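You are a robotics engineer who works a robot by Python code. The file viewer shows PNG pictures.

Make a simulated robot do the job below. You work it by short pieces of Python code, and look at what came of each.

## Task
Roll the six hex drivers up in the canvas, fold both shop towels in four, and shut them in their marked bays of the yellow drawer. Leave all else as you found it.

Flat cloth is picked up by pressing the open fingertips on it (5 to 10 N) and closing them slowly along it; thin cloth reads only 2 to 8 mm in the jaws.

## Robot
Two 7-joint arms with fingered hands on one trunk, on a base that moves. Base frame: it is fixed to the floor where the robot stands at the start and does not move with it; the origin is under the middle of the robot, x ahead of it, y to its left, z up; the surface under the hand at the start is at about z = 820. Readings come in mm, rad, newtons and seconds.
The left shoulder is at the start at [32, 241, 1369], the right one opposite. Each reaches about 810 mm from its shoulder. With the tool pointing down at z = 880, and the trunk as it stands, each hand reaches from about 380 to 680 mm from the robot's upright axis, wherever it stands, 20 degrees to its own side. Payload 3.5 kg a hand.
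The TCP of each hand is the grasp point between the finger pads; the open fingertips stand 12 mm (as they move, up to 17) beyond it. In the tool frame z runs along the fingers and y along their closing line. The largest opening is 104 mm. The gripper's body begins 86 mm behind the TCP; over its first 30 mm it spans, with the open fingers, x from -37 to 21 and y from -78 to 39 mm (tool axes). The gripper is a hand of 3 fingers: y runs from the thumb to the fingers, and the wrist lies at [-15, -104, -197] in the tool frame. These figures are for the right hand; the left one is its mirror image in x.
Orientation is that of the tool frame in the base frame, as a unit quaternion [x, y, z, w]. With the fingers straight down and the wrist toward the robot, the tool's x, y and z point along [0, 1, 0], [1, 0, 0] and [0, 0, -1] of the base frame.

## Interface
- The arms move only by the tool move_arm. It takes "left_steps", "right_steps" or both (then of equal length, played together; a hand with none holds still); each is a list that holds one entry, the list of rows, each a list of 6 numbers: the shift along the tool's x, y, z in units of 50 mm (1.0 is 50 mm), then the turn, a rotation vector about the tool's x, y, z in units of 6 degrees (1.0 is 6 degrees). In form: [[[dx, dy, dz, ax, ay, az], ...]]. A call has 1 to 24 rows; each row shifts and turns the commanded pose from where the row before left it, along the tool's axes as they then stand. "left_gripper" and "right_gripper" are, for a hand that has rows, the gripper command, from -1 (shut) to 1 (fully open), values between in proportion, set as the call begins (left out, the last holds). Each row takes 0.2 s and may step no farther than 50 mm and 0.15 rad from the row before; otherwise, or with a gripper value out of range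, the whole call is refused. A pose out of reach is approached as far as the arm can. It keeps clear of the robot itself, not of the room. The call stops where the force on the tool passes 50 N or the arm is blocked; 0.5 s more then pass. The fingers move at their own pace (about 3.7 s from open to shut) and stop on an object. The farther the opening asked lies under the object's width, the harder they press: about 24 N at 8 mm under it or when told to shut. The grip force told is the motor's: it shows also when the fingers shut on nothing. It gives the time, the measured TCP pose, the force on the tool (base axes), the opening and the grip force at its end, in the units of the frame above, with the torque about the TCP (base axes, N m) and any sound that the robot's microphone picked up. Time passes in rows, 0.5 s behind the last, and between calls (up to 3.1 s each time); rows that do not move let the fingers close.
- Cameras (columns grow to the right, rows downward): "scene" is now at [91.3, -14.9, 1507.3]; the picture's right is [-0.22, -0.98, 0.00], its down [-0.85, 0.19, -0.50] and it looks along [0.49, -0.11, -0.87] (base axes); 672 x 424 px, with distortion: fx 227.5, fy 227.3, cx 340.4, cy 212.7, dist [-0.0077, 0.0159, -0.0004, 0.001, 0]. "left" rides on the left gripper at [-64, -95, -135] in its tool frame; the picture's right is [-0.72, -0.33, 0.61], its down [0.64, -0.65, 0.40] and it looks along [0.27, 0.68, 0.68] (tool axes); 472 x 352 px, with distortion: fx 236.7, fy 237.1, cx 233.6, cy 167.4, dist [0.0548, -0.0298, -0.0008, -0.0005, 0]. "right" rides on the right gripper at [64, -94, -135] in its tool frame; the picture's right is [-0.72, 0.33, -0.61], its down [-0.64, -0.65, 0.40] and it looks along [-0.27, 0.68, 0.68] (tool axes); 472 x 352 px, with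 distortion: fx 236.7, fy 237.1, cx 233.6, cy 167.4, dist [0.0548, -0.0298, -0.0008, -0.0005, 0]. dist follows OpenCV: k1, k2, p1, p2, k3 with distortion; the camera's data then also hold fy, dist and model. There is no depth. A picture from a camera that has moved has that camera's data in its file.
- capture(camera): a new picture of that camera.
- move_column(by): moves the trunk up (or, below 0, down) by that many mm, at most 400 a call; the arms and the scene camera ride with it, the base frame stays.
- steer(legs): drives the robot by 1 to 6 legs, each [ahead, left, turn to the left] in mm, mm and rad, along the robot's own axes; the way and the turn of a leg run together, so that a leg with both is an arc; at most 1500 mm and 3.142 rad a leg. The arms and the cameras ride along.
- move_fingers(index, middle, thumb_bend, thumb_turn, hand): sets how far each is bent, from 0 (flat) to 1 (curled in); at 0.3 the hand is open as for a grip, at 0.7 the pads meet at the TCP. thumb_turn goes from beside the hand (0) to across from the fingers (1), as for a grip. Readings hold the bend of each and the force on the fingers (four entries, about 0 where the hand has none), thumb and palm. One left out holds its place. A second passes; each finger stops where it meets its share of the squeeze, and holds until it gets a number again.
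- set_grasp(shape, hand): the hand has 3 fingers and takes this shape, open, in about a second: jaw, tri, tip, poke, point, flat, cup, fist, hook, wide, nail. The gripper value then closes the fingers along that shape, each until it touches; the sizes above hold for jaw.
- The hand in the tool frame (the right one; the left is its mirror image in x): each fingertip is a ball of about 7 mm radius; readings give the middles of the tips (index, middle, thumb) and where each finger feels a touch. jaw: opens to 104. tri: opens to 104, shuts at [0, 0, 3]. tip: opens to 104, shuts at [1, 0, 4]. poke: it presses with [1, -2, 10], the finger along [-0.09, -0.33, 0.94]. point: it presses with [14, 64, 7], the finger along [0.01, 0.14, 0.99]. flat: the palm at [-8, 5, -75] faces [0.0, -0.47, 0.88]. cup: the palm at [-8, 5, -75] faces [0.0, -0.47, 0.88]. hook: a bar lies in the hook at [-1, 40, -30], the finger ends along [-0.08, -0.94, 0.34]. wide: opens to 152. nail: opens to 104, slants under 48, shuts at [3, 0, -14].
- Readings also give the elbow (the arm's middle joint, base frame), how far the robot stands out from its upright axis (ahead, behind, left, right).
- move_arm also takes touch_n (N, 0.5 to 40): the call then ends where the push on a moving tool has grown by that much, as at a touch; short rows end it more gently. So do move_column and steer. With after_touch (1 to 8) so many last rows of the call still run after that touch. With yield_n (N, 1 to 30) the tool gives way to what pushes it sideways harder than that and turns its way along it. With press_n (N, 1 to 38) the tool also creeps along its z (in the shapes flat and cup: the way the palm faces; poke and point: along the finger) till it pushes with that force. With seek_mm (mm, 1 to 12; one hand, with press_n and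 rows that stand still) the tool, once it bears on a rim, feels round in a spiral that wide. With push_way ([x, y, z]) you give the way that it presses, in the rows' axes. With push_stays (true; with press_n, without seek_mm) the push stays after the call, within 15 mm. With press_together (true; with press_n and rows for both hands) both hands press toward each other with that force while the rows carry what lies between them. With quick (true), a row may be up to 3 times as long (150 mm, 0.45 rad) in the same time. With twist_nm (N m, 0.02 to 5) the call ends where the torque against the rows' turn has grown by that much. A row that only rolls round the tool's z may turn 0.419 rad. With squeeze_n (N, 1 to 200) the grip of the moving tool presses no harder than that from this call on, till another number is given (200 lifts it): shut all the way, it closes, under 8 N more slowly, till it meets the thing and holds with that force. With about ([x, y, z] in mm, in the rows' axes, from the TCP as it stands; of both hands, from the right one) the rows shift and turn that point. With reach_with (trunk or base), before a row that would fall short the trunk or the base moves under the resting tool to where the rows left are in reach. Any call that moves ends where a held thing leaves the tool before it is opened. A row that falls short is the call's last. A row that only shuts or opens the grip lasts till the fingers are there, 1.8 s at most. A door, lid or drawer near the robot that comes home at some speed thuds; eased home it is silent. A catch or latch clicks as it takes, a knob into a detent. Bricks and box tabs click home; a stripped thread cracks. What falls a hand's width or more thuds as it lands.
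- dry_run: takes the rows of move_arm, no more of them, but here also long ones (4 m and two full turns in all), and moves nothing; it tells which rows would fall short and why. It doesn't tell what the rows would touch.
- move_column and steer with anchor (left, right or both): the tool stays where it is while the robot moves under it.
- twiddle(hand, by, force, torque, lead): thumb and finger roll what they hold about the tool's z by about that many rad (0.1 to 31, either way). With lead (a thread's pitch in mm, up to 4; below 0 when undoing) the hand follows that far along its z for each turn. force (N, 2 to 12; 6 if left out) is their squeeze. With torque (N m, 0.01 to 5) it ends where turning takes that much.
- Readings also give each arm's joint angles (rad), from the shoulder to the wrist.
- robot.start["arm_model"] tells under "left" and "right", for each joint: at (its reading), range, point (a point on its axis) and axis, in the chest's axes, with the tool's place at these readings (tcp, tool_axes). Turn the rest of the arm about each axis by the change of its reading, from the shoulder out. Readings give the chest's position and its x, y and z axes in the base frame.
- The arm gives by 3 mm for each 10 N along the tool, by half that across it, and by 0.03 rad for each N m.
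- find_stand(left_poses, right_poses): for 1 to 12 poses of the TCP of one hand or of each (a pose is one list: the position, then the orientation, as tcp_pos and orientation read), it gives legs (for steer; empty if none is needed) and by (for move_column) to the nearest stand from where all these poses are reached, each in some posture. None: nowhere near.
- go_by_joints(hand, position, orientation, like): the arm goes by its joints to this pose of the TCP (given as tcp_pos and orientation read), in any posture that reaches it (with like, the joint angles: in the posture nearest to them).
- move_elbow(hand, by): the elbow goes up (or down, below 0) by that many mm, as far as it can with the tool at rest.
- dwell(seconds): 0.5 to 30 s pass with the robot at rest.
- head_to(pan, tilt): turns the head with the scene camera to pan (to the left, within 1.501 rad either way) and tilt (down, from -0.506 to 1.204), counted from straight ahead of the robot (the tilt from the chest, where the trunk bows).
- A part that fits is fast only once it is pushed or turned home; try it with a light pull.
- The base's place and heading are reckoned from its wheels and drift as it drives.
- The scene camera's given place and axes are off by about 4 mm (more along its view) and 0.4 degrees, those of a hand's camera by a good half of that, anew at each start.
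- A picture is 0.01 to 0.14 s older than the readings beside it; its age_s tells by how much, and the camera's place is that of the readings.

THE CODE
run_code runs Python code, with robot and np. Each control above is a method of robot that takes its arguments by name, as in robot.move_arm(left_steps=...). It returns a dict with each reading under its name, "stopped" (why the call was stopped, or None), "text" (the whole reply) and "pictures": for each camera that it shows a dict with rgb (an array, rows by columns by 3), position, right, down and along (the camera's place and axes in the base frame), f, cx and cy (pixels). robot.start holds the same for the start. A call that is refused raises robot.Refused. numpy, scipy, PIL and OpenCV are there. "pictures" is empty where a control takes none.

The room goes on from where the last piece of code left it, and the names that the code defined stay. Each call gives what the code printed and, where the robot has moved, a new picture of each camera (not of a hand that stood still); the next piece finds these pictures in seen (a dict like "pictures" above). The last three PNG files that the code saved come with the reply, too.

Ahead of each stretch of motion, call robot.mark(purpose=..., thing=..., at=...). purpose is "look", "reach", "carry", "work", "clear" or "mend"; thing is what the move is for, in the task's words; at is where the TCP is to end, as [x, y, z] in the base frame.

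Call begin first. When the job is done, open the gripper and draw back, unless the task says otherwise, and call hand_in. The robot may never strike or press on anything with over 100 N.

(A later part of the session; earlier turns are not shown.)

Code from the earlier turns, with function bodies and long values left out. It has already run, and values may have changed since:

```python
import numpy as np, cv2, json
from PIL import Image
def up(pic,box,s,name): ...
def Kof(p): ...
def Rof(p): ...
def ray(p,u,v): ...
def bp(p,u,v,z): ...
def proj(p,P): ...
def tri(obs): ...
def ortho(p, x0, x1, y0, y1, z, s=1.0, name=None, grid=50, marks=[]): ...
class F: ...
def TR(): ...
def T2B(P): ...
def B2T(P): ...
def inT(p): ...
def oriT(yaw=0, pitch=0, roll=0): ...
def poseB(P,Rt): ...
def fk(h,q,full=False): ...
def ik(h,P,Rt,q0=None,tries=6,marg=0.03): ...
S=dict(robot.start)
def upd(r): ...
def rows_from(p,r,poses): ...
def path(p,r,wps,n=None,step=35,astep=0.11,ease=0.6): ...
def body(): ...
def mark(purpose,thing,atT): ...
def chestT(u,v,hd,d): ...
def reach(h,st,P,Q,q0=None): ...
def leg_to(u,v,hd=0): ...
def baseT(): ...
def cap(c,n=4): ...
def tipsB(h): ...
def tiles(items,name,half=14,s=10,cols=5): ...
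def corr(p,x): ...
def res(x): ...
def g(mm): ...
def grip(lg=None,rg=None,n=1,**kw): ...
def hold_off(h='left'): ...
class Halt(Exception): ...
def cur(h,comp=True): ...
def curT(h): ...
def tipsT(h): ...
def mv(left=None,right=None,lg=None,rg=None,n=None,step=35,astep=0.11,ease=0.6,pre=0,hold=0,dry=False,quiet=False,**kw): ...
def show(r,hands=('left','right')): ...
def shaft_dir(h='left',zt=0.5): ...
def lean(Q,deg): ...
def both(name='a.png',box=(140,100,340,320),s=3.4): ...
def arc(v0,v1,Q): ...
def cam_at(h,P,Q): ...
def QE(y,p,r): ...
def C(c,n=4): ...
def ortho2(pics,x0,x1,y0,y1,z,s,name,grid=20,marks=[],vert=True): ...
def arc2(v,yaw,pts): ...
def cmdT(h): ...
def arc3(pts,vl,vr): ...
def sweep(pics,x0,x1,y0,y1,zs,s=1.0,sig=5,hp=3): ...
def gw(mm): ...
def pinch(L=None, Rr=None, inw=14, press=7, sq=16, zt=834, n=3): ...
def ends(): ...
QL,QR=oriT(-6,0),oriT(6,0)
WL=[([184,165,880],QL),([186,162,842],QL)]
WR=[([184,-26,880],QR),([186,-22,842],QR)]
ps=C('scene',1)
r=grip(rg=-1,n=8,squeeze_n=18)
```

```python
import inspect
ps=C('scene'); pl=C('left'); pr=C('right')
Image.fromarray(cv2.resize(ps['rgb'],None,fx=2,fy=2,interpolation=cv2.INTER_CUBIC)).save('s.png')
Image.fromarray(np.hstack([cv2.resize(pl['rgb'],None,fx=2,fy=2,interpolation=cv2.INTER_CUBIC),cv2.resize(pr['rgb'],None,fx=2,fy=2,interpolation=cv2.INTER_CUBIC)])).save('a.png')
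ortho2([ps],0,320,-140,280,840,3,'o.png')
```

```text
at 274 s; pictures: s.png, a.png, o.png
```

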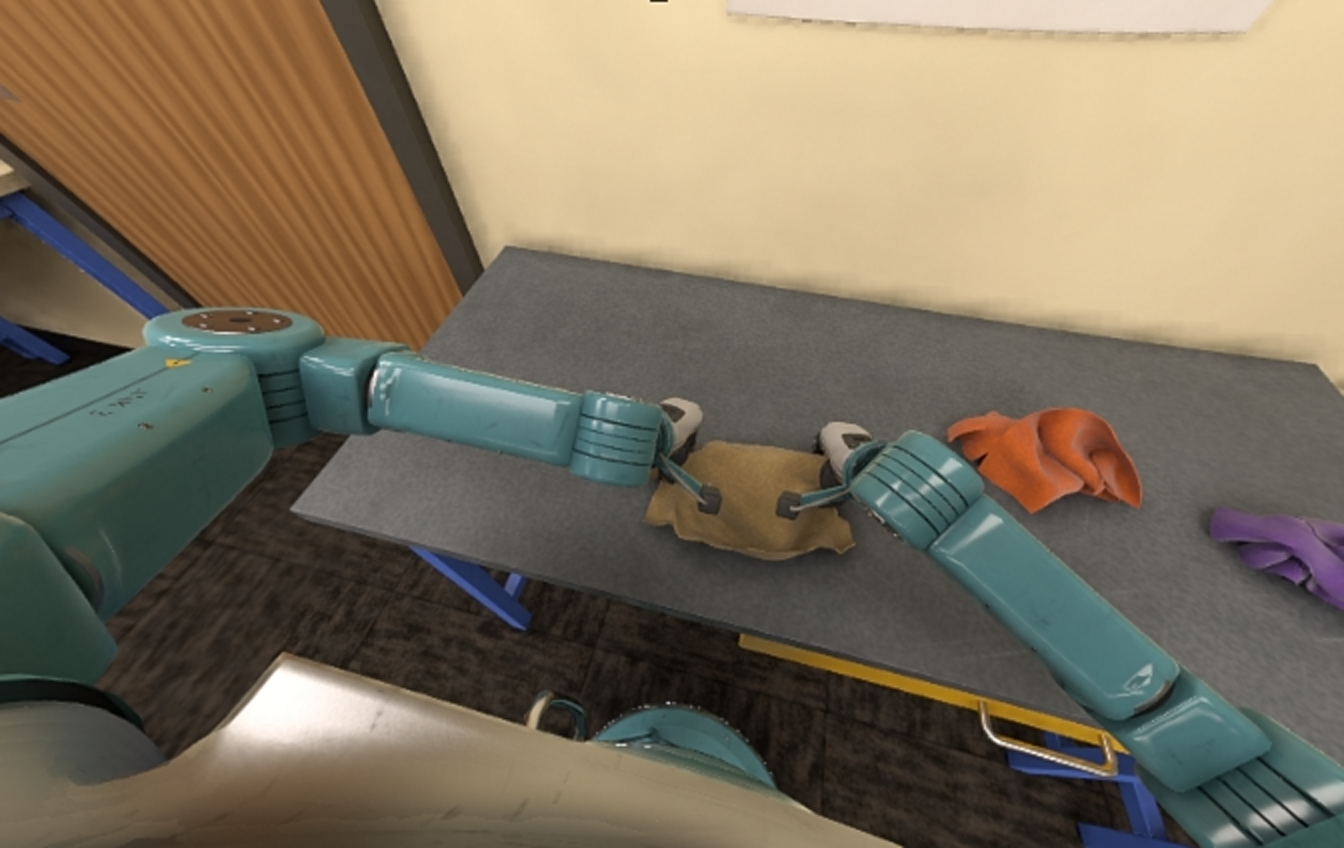

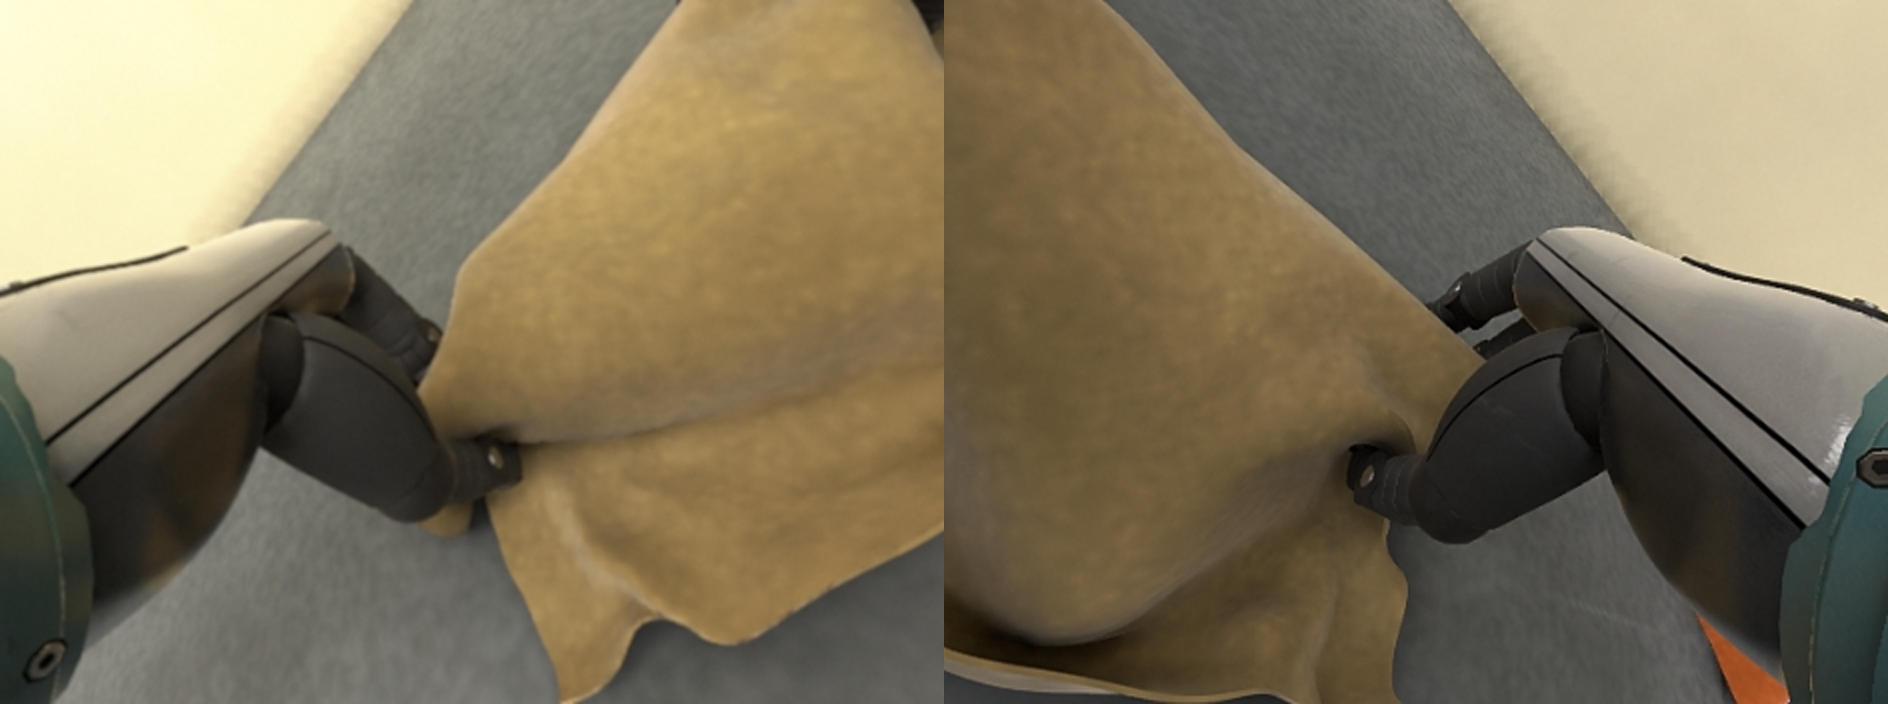

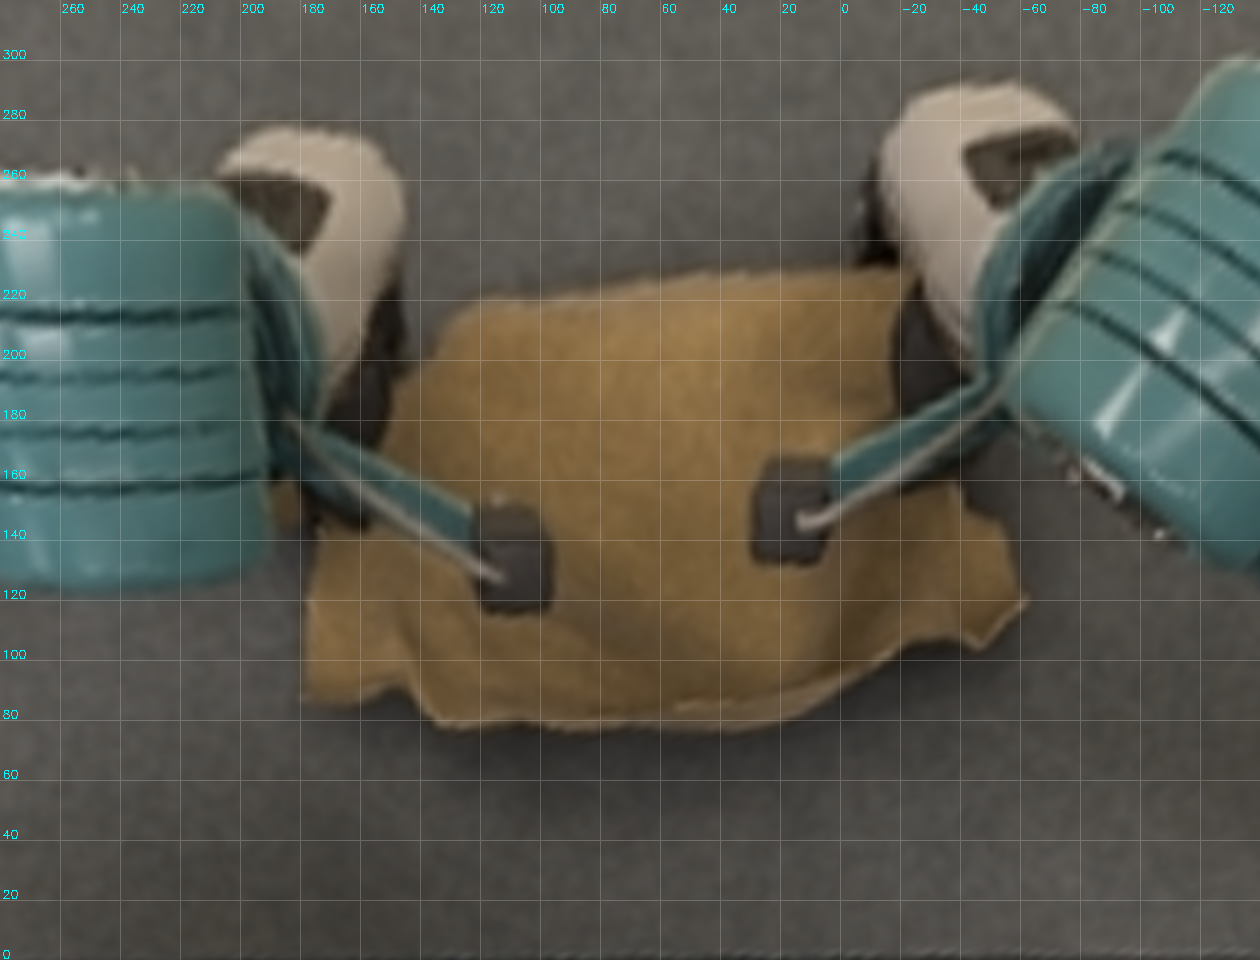

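```python
mark('work','canvas roll',[188,-22,832])
r=upd(robot.move_fingers(index=0.75,middle=0.75,thumb_bend=0.7,hand='right'))
show(r)
for k in ['right_bend','right_finger forces','right_fingertips','right_touch','right_finger_gap','right_finger_force']: print(k,S[k])
pl=C('left'); pr=C('right')
Image.fromarray(np.hstack([cv2.resize(pl['rgb'],None,fx=2,fy=2,interpolation=cv2.INTER_CUBIC),cv2.resize(pr['rgb'],None,fx=2,fy=2,interpolation=cv2.INTER_CUBIC)])).save('a.png')
```

```text
L [175.6 160.  832.2] ypr [-6.2  0.1  0.2] F [-0.4  0.   4. ] gap 0.0 grip 18.1 q [1.22, 0.62, -1.64, 2.09, 0.4, -1.4, 1.5]
R [188.1 -21.8 833. ] ypr [ 5.8 -0.2 -0.1] F [-1.4  0.6  6.9] gap 10.5 grip 1.6 q [0.63, 0.44, -0.94, 2.05, 0.16, -1.55, 0.93]
right_bend [0.7, 0.74, 0.68, 1.0]
right_finger forces [0.0, 0.0, 0.0, 0.0, 2.8, 0.0]
right_fingertips [[7.0, 10.5, 2.0], [-10.5, -1.4, -5.3], [-0.2, -12.9, 4.2]]
right_touch [None, None, [0.1, -7.6, 6.8]]
right_finger_gap 10.5
right_finger_force 1.6
at 276 s; pictures: scene, right, a.png
```

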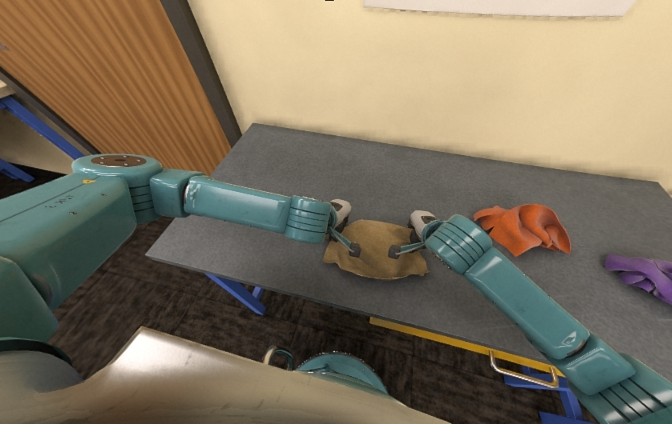

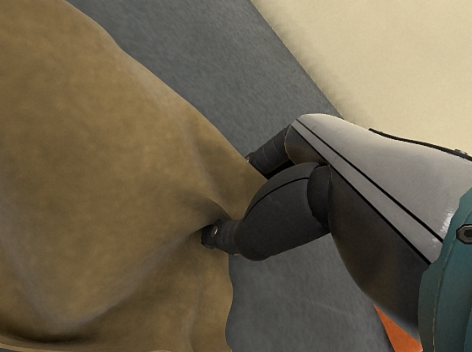

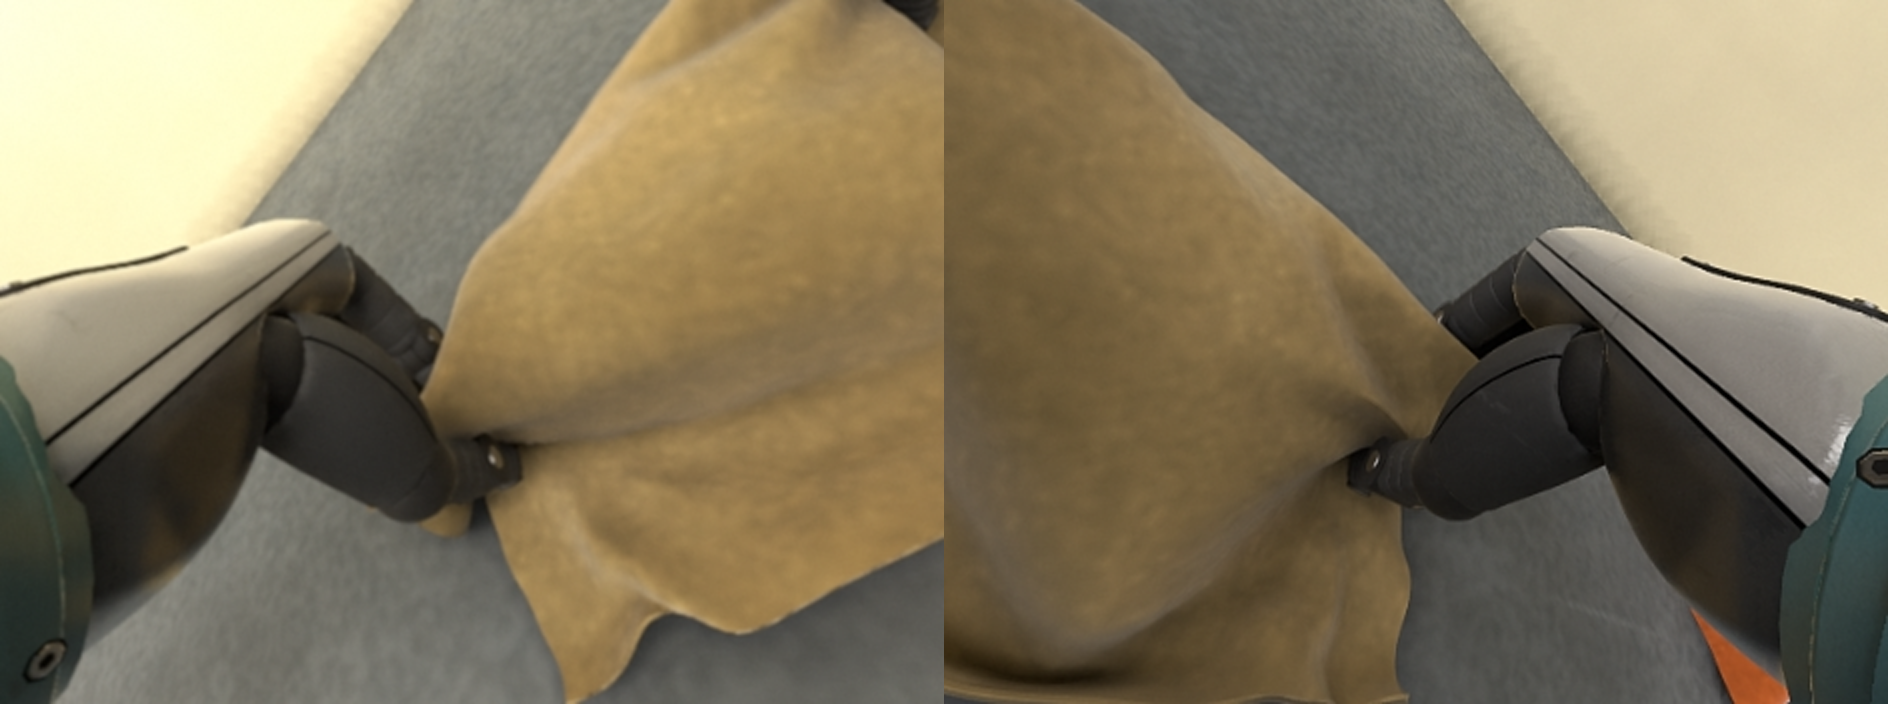

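```python
r=grip(lg=-1,rg=-1,n=5,squeeze_n=22)
for h in('left','right'):
    for k in ['_bend','_finger forces','_fingertips','_touch']: print(h+k,S[h+k])
pl=C('left'); pr=C('right')
Image.fromarray(np.hstack([cv2.resize(pl['rgb'],None,fx=2,fy=2,interpolation=cv2.INTER_CUBIC),cv2.resize(pr['rgb'],None,fx=2,fy=2,interpolation=cv2.INTER_CUBIC)])).save('a.png')
```

```text
L [175.5 160.  832.2] ypr [-6.2  0.1  0.2] F [-0.6  0.4  3.5] gap 0.0 grip 22.5 q [1.22, 0.62, -1.64, 2.09, 0.4, -1.4, 1.5]
R [188.  -21.8 832.4] ypr [ 5.9 -0.2 -0.1] F [-1.2  0.8  5.1] gap 1.3 grip 4.9 q [0.63, 0.44, -0.94, 2.05, 0.16, -1.55, 0.93]
left_bend [0.72, 0.72, 0.62, 1.0]
left_finger forces [0.3, 0.0, 0.0, 0.0, 2.9, 0.0]
left_fingertips [[-6.3, -2.4, 2.7], [8.7, -1.7, 3.0], [0.3, -18.5, 3.5]]
left_touch [None, None, [-0.9, -12.7, -2.6]]
right_bend [0.69, 0.71, 0.69, 1.0]
right_finger forces [0.0, 0.7, 0.0, 0.1, 4.9, 0.0]
right_fingertips [[6.5, 8.7, 3.0], [-11.8, 3.4, 4.0], [-1.1, -9.5, 3.6]]
right_touch [None, [-12.4, 0.5, 8.1], [0.2, -4.9, 7.2]]
at 278 s; pictures: scene, a.png
```

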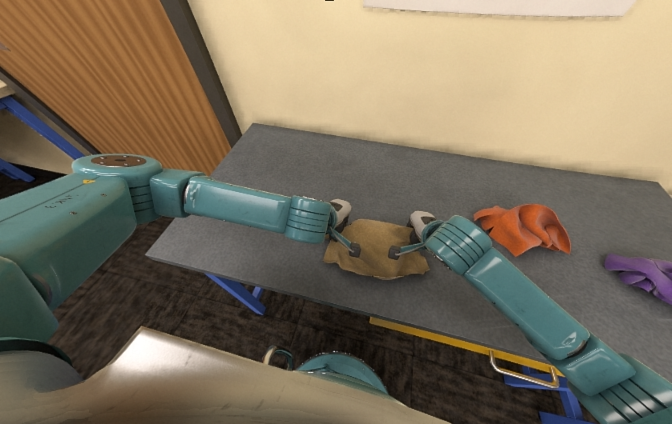

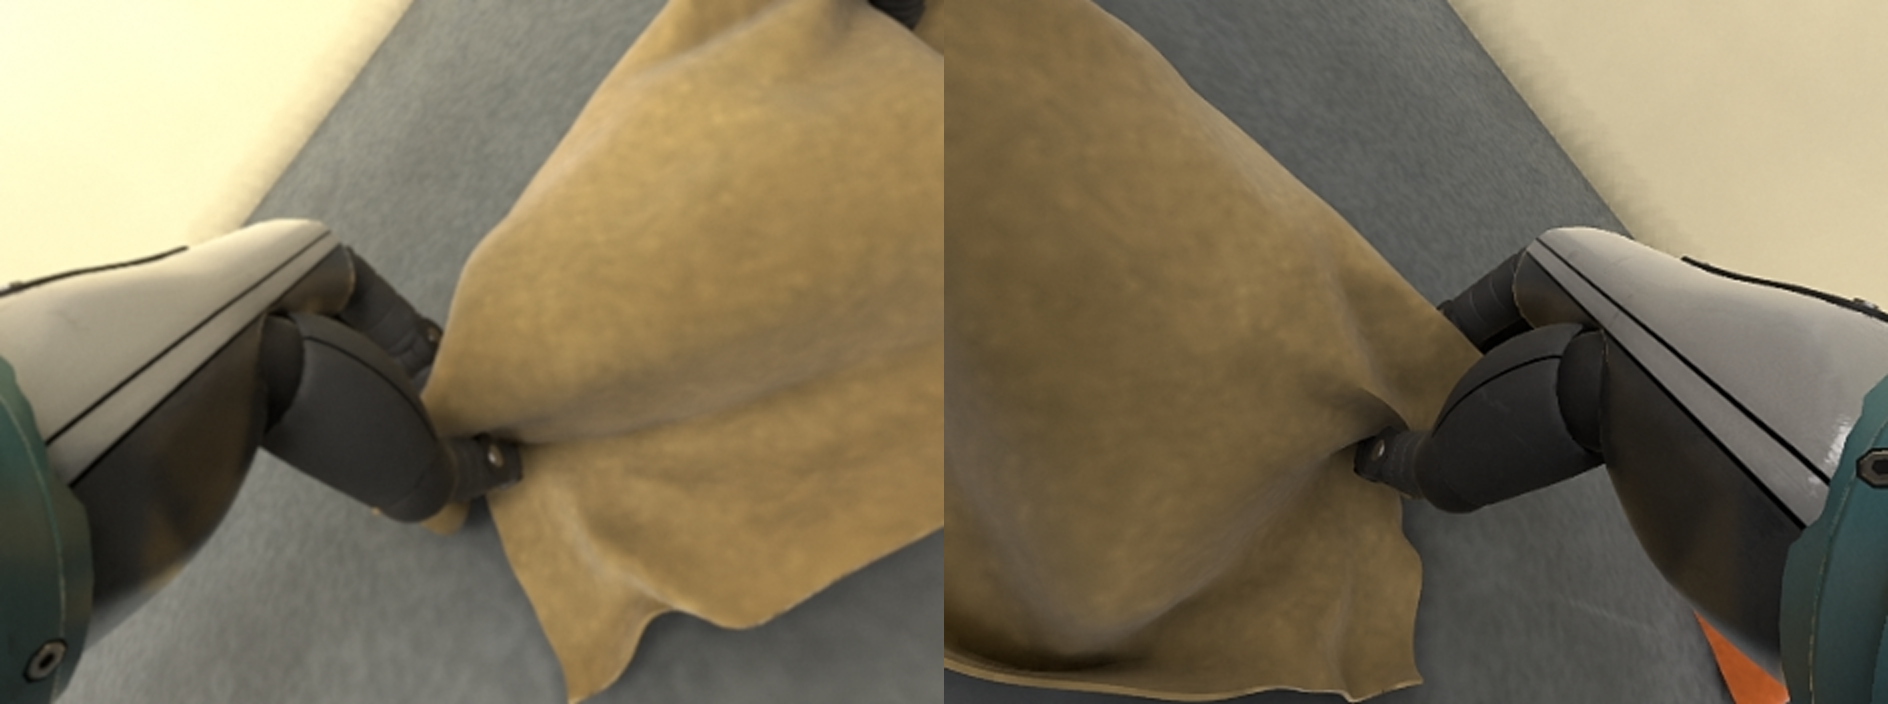

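```python
QL=curT('left')[1]; QR=curT('right')[1]
PL=cmdT('left'); PR=cmdT('right'); print(PL,PR)
mark('work','canvas roll',[190,70,860])
r=mv(left=[([180,162,858],QL)],right=[([190,-24,858],QR)],n=6,ease=0.5)
for h in('left','right'):
    for k in ['_bend','_finger forces','_fingertips','_touch']: print(h+k,S[h+k])
pl=C('left',2); pr=C('right',2); ps=C('scene',2)
Image.fromarray(np.hstack([cv2.resize(pl['rgb'],None,fx=2,fy=2,interpolation=cv2.INTER_CUBIC),cv2.resize(pr['rgb'],None,fx=2,fy=2,interpolation=cv2.INTER_CUBIC)])).save('a.png')
up(ps,(290,170,470,310),6,'s.png')
```

```text
[175.6 159.9 831. ] [188.2 -21.9 830.7]
L [180.1 161.9 857.1] ypr [-6.2 -0.   0.3] F [-1.3 -0.3 -2.3] gap 0.0 grip 21.9 q [1.26, 0.63, -1.6, 2.13, 0.47, -1.43, 1.47]
R [190.2 -23.9 857.6] ypr [ 5.9 -0.3 -0.1] F [-0.4  0.1 -1.1] gap 0.2 grip 5.7 q [0.66, 0.44, -0.91, 2.09, 0.2, -1.62, 0.91]
left_bend [0.72, 0.72, 0.62, 1.0]
left_finger forces [0.3, 0.0, 0.0, 0.1, 2.3, 0.0]
left_fingertips [[-6.3, -2.4, 2.7], [8.7, -1.7, 3.0], [0.3, -18.5, 3.5]]
left_touch [[-9.2, -4.1, -14.7], None, [-1.5, -13.0, -2.2]]
right_bend [0.69, 0.71, 0.7, 1.0]
right_finger forces [0.0, 0.0, 0.1, 0.1, 0.9, 0.0]
right_fingertips [[6.5, 8.7, 3.0], [-10.1, 4.1, 3.7], [0.4, -8.4, 2.9]]
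right_touch [None, None, [1.3, -4.1, 8.7]]
at 280 s; pictures: scene, right, left, a.png, s.png
```

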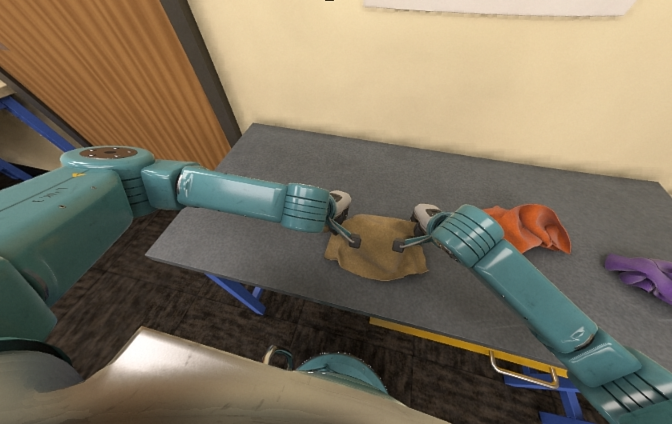

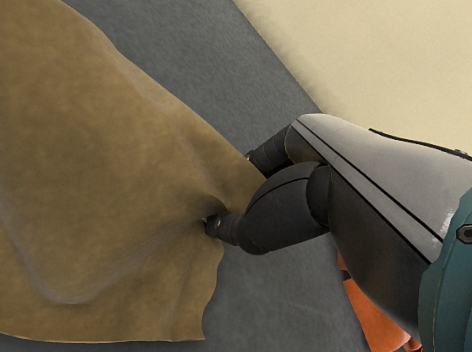

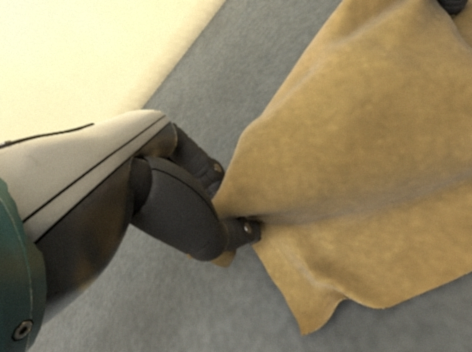

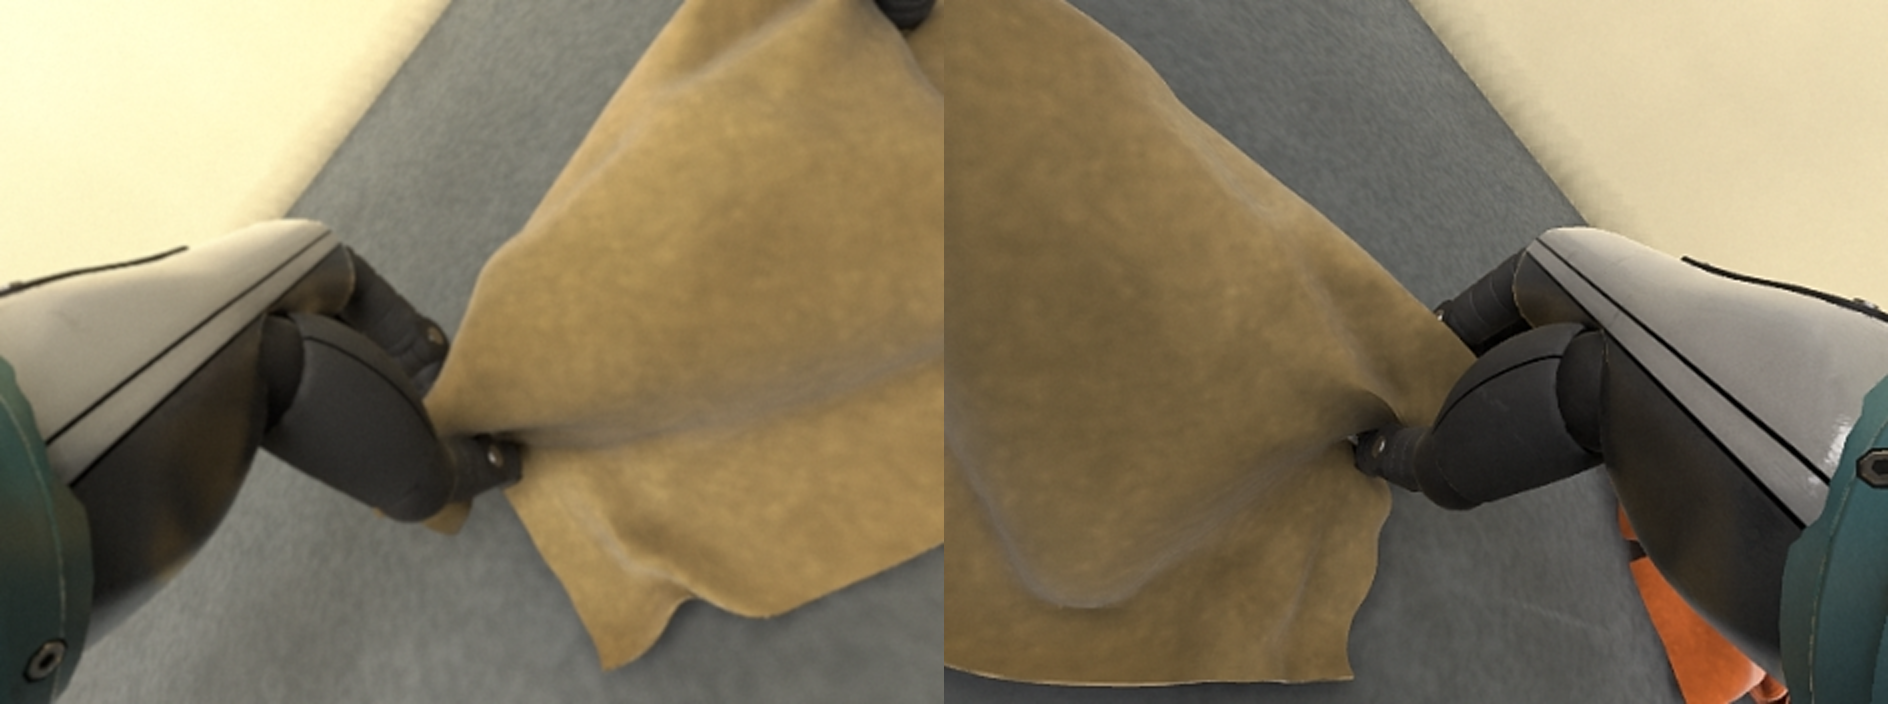

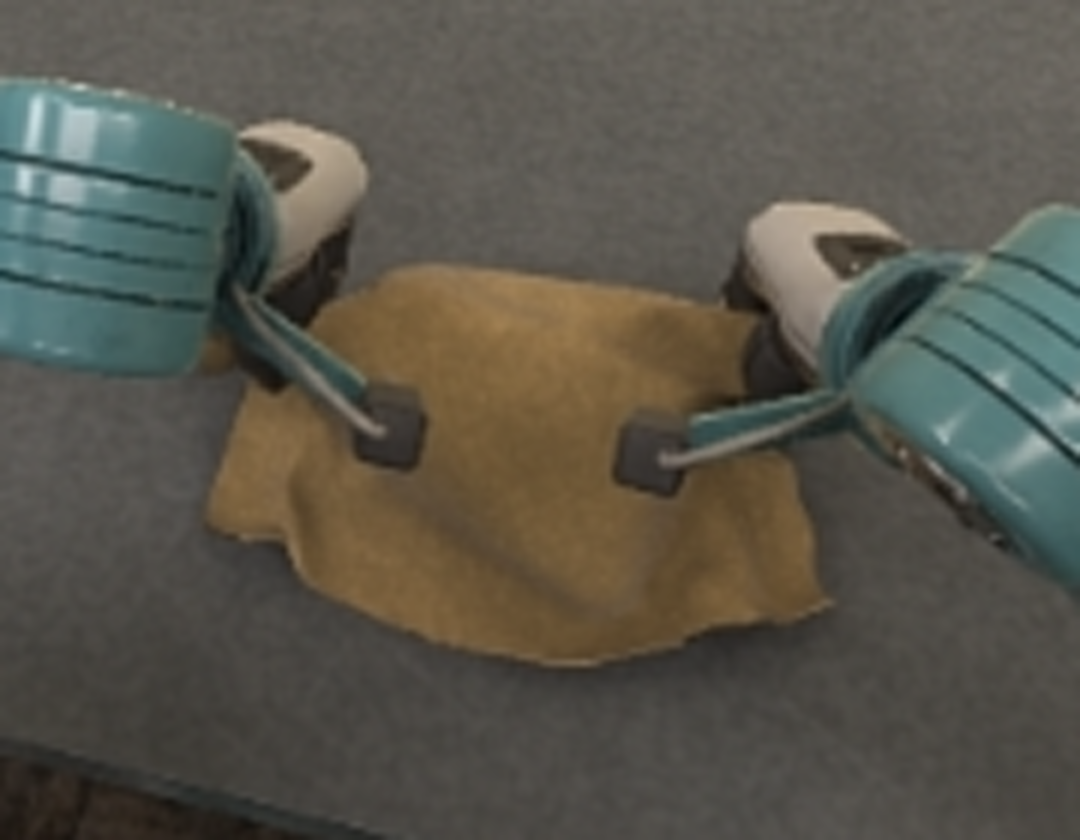

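```python
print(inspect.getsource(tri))
print(tri([(pr,(62,298)),(ps,(394,270))]) if True else '')
```

```text
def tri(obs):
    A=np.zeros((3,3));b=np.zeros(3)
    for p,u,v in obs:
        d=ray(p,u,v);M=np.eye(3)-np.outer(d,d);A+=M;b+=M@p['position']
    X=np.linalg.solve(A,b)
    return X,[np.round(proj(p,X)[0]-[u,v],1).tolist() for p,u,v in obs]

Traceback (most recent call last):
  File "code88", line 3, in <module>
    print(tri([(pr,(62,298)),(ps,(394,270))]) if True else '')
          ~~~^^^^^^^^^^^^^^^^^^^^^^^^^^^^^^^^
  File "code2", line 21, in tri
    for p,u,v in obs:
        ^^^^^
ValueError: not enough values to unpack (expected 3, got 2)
at 280 s; pictures: none, as the robot has not moved
```

```python
print(tri([(pr,62,298),(ps,394,270)]))
print('tail corner R',tri([(pr,(1352-944)/2,679/2),(ps,290+830/6,170+605/6)]))
print('tail corner L',tri([(pl,607/2,668/2),(ps,290+208/6,170+527/6)]))
ortho2([ps,pl,pr],40,280,-100,240,850,2,'o.png',vert=True)
```

```text
(array([100.3,  16.3, 851.8]), [[5.4, 6.4], [-1.6, -0.6]])
tail corner R (array([127.8, -68.5, 829.2]), [[-0.7, 0.3], [0.1, -0.1]])
tail corner L (array([100. , 175.3, 831. ]), [[2.9, 0.8], [-0.3, -0.6]])
at 280 s; pictures: o.png
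```

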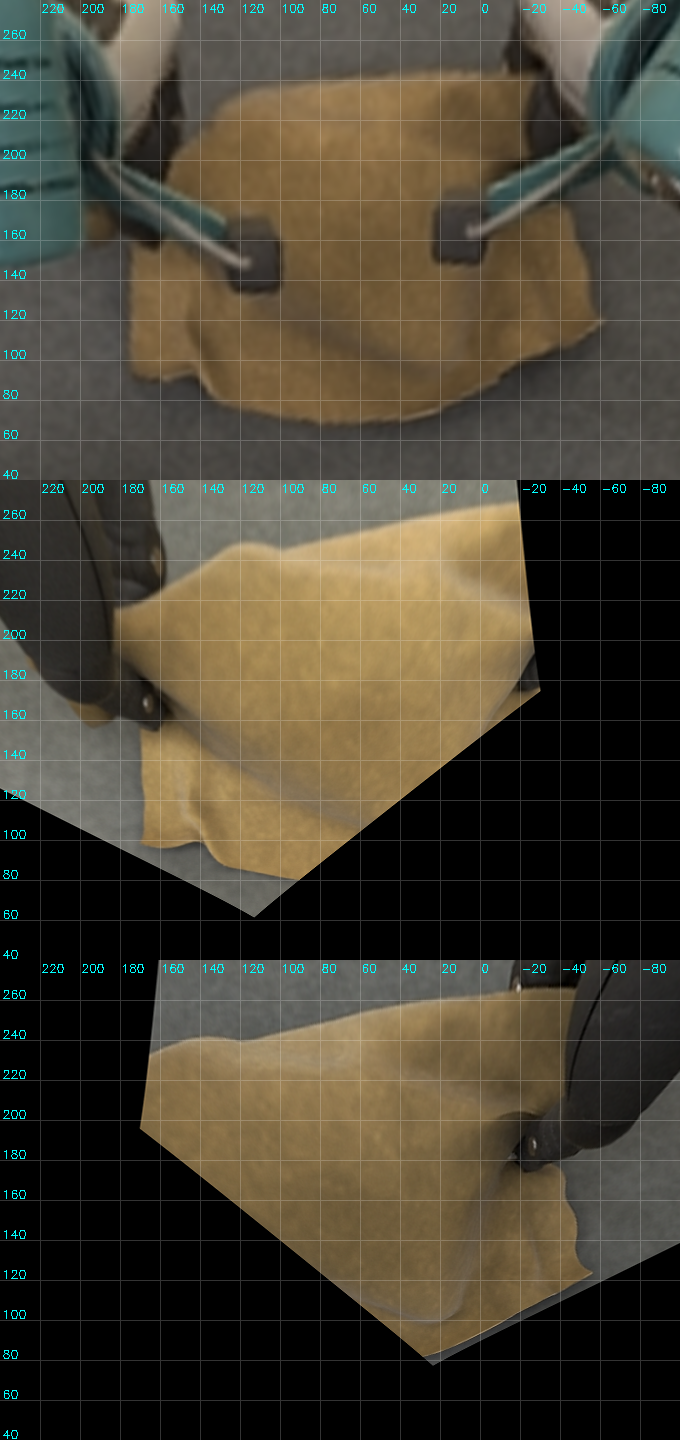

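```python
mark('work','canvas roll',[205,70,895])
r=mv(left=[([198,166,895],QL)],right=[([204,-28,895],QR)],n=8,ease=0.5)
def look(box=(290,160,470,310)):
    global pl,pr,ps
    pl=C('left',2); pr=C('right',2); ps=C('scene',3)
    Image.fromarray(np.hstack([cv2.resize(pl['rgb'],None,fx=2,fy=2,interpolation=cv2.INTER_CUBIC),cv2.resize(pr['rgb'],None,fx=2,fy=2,interpolation=cv2.INTER_CUBIC)])).save('a.png')
    up(ps,box,min(6,1200/(box[2]-box[0])),'s.png')
def fing(hs=('left','right')):
    for h in hs: print(h,'bend',S[h+'_bend'],'ff',S[h+'_finger forces'],'tips',S[h+'_fingertips'],'touch',S.get(h+'_touch'))
fing(); look()
```

```text
L [198.  165.8 894. ] ypr [-6.2  0.4  0.1] F [-0.9 -0.1 -2.4] gap 0.0 grip 22.0 q [1.34, 0.64, -1.55, 2.12, 0.59, -1.44, 1.42]
R [203.9 -28.4 894.6] ypr [ 5.8 -0.2 -0.1] F [-0.3  1.  -1.3] gap 0.0 grip 18.3 q [0.74, 0.42, -0.85, 2.1, 0.28, -1.7, 0.87]
left bend [0.72, 0.72, 0.62, 1.0] ff [0.1, 0.0, 0.1, 0.1, 1.8, 0.1] tips [[-6.3, -2.4, 2.7], [8.7, -1.7, 3.0], [0.3, -18.5, 3.5]] touch [None, None, [-1.7, -13.4, -2.2]]
right bend [0.7, 0.71, 0.7, 1.0] ff [0.0, 0.0, 0.0, 0.0, 0.9, 0.0] tips [[7.1, 7.3, 3.7], [-10.7, 2.9, 3.2], [1.4, -6.5, 3.2]] touch [None, None, [-0.5, -4.9, 9.4]]
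at 283 s; pictures: scene, right, left, a.png, s.png
```

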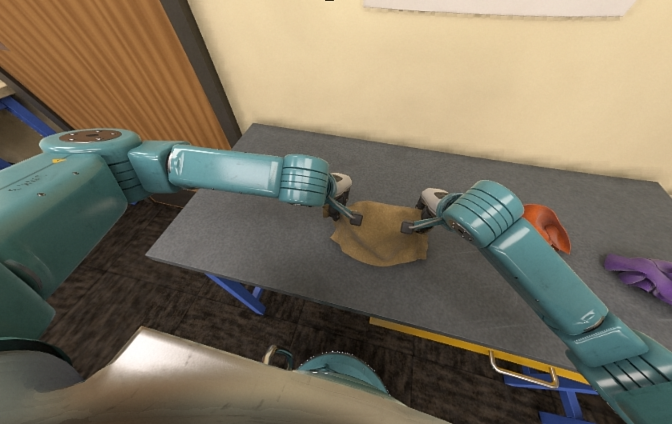

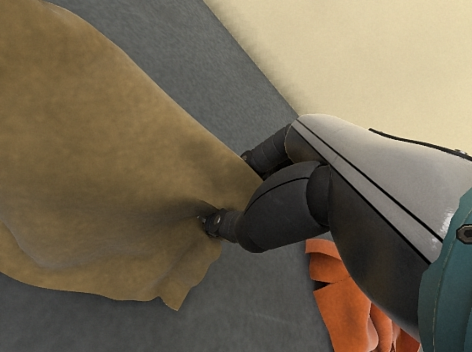

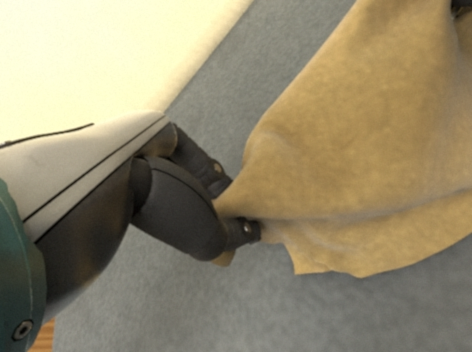

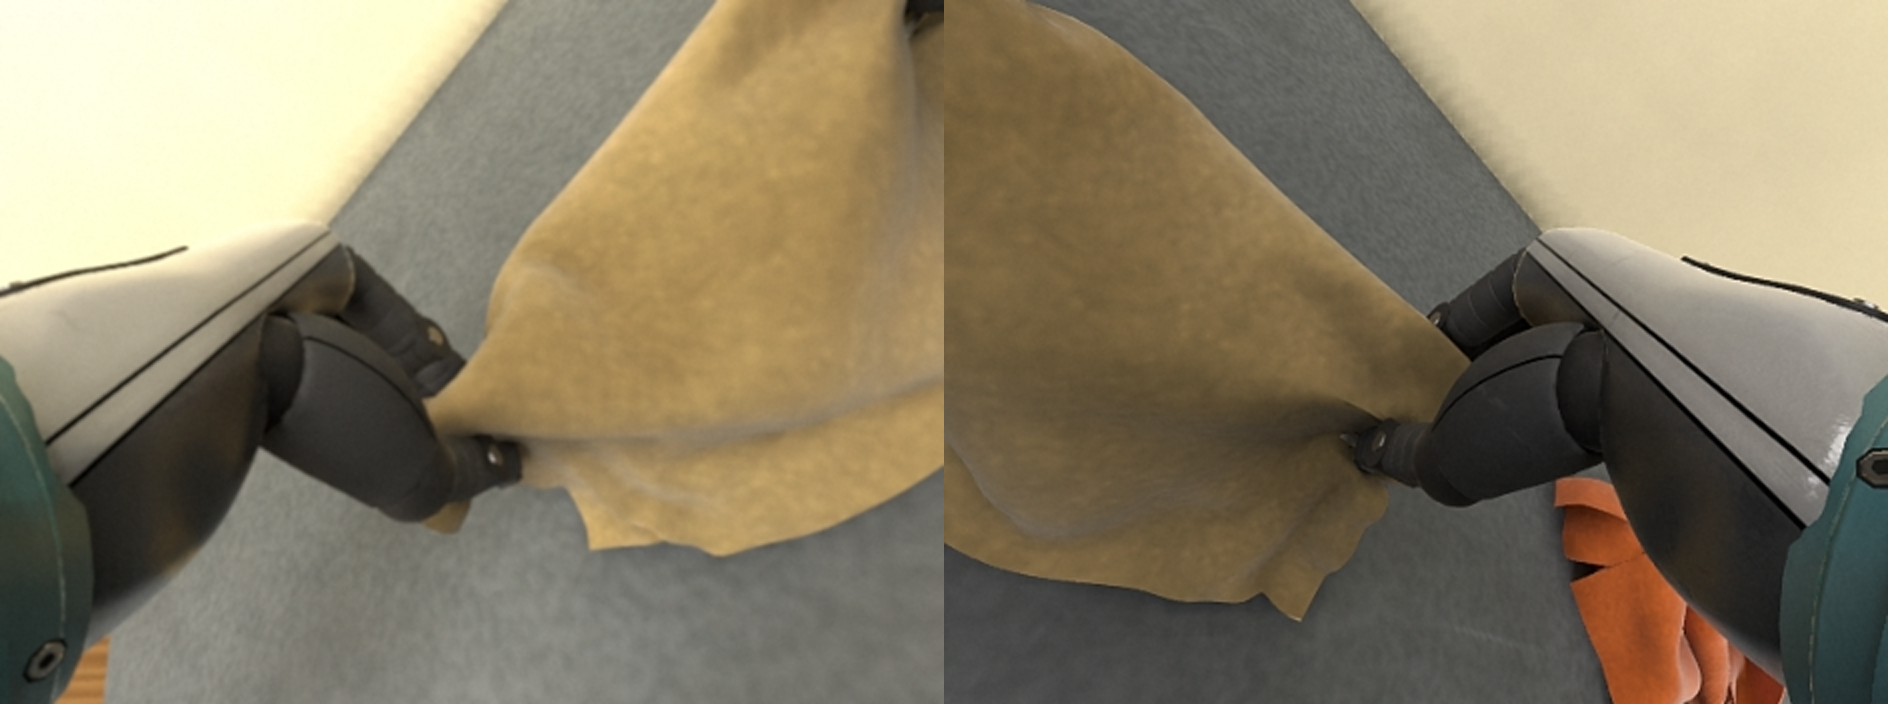

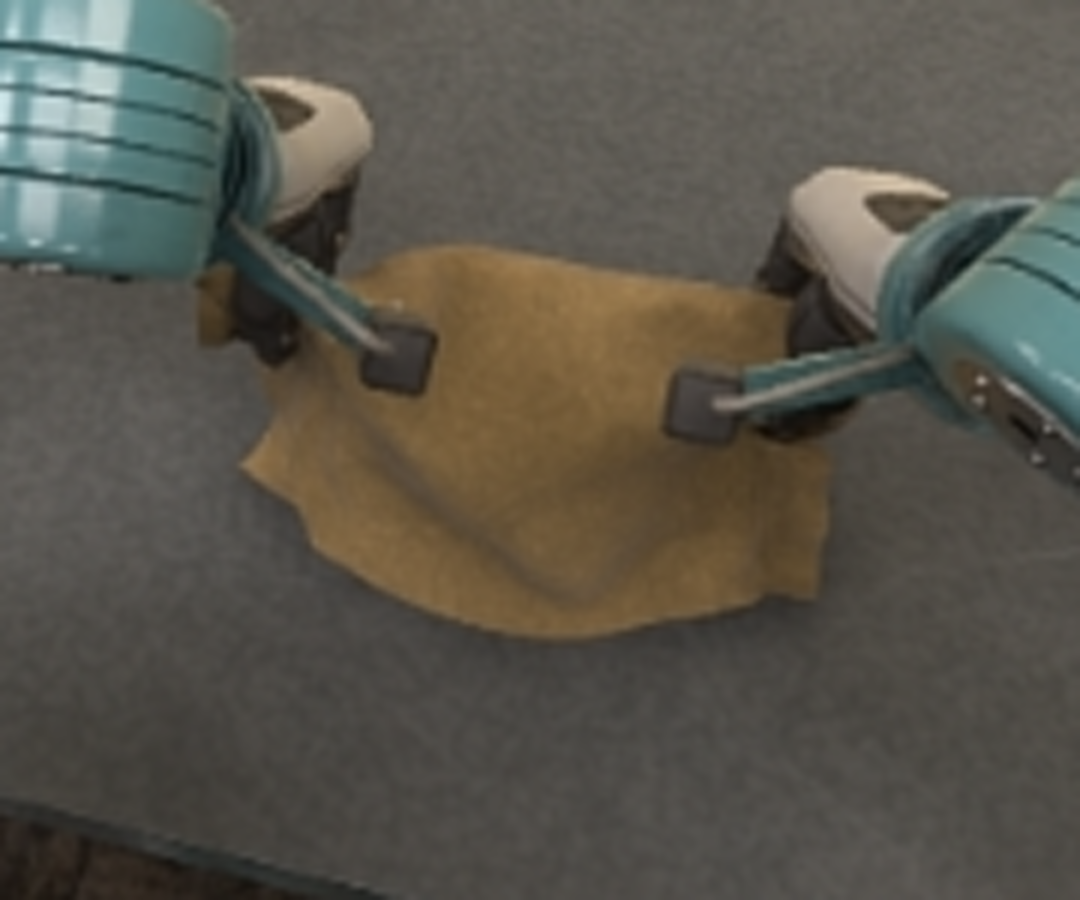

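```python
def sp(x,y,box=(290,160),s=6): return (ps,box[0]+(x+.5)/s-.5,box[1]+(y+.5)/s-.5)
def rp(x,y): return (pr,(x-944+.5)/2-.5,(y+.5)/2-.5)
def lp(x,y): return (pl,(x+.5)/2-.5,(y+.5)/2-.5)
print('butt',tri([rp(1060,535),sp(580,598)]))
print('tail R',tri([rp(1300,620),sp(816,600)]))
print('tail L',tri([lp(590,549),sp(242,468)]))
print('tail L2',tri([lp(722,555),sp(315,548)]))
print('far bump',tri([lp(510,255),sp(430,250)]))
def enh(p,box,s,name):
    im=p['rgb'][box[1]:box[3],box[0]:box[2]].astype(np.float32)
    im=cv2.resize(im,None,fx=s,fy=s,interpolation=cv2.INTER_CUBIC)
    lo,hi=np.percentile(im,[2,99.5]); im=np.clip((im-lo)/(hi-lo),0,1)*255
    Image.fromarray(im.astype(np.uint8)).save(name)
pr=C('right',6); enh(pr,(0,60,260,352),4,'r.png')
```

```text
butt (array([131.9,  28.5, 828.8]), [[-1.5, -2.4], [0.7, 0.4]])
tail R (array([154.9, -61.7, 829.2]), [[-0.6, -0.0], [0.2, -0.1]])
tail L (array([162.2, 180.1, 819.7]), [[1.4, 0.1], [-0.3, -0.4]])
tail L2 (array([132.2, 139.4, 819.6]), [[0.0, -0.0], [-0.0, -0.0]])
far bump (array([218.2, 114.5, 921. ]), [[-1.4, 0.8], [0.4, 0.2]])
at 286 s; pictures: r.png
```

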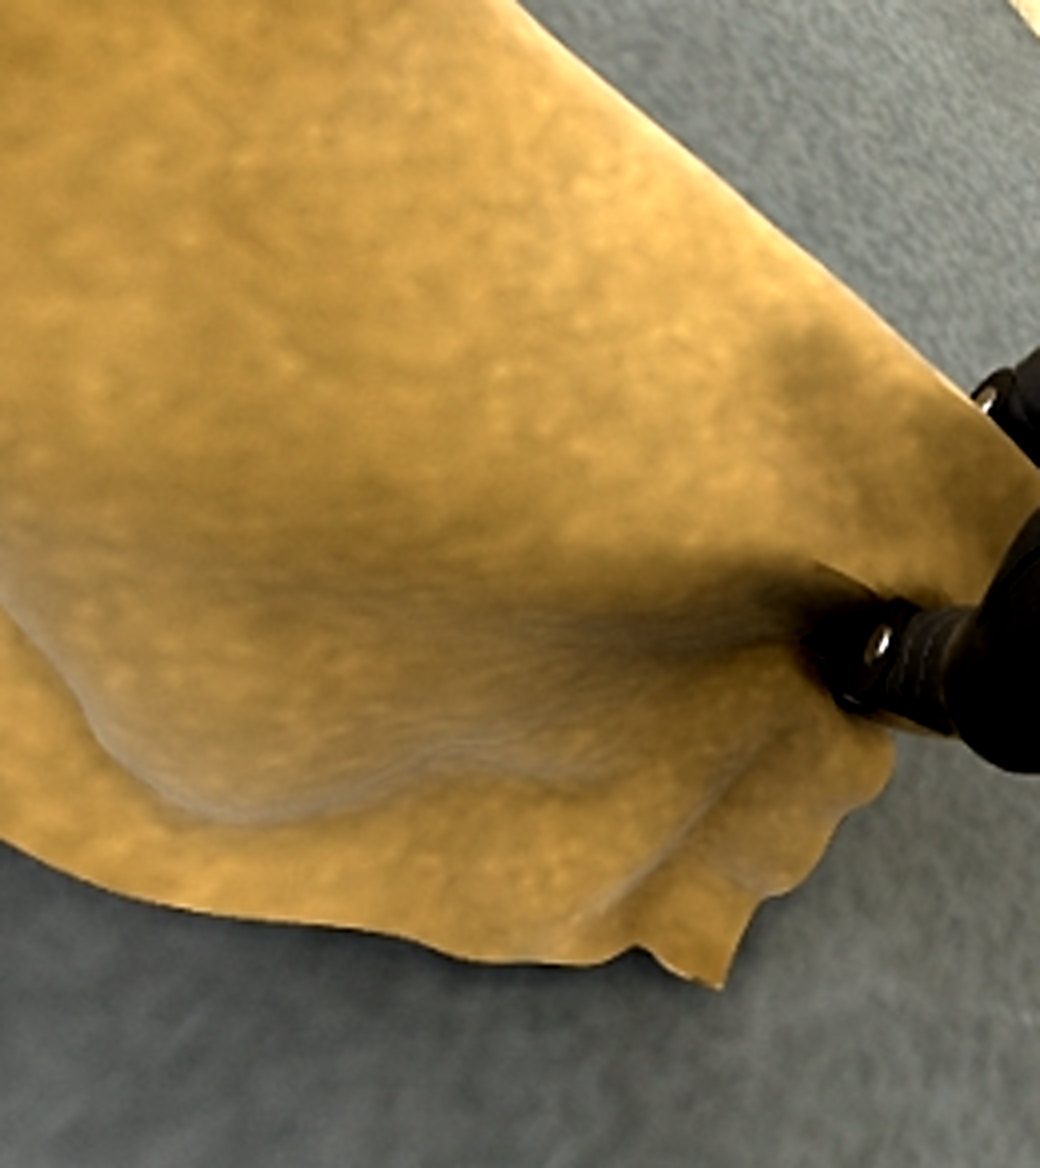

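```python
mark('mend','canvas roll',[200,70,835])
r=mv(left=[([200,166,835],QL)],right=[([202,-28,835],QR)],n=8,ease=0.5,quiet=True)
show(r)
r=mv(left=[([198,167,836],QL)],right=[([204,-29,836],QR)],n=7,ease=0,lg=g(86),rg=g(96),quiet=True)
fing()
mark('clear','canvas roll',[150,70,930])
r=mv(left=[([198,175,880],QL),([150,215,935],oriT(-45,0,0))],right=[([204,-37,880],QR),([150,-80,935],oriT(45,0,0))],n=10,ease=0.5)
look()
```

```text
L [199.2 165.6 835. ] ypr [-6.2  0.   0.2] F [-0.5 -0.4  0.6] gap 0.0 grip 21.9 q [1.24, 0.62, -1.62, 2.02, 0.44, -1.34, 1.45]
R [202.5 -27.5 836.4] ypr [ 5.9 -0.3 -0.1] F [-0.9  0.8  3.3] gap 0.0 grip 17.5 q [0.65, 0.45, -0.92, 2.01, 0.19, -1.52, 0.9]
left bend [0.37, 0.37, 0.38, 0.98] ff [0.0, 0.0, 0.0, 0.0, 0.0, 0.1] tips [[-5.7, 50.6, 4.6], [10.9, 49.8, 2.6], [0.3, -51.4, 2.9]] touch [[-9.1, -2.6, -16.3], None, [-0.9, -13.8, -2.7]]
right bend [0.34, 0.33, 0.34, 0.98] ff [0.0, 0.0, 0.0, 0.0, 0.0, 0.1] tips [[5.6, 51.7, 4.4], [-10.8, 54.9, 3.2], [0.6, -55.6, 2.0]] touch [None, None, [1.0, -5.6, 9.2]]
L [149.8 214.4 934.9] ypr [-44.9  -0.    0.2] F [-0.6 -1.1 -0.6] gap 83.4 grip 0.0 q [1.47, 1.04, -1.56, 2.3, 1.01, -0.95, 0.6]
R [150.3 -80.2 934.7] ypr [44.9  0.1  0.1] F [ 0.3  0.3 -0.1] gap 94.9 grip 0.0 q [0.72, 0.81, -0.66, 2.3, 0.94, -1.39, 0.27]
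at 293 s; pictures: scene, right, left, a.png, s.png
```

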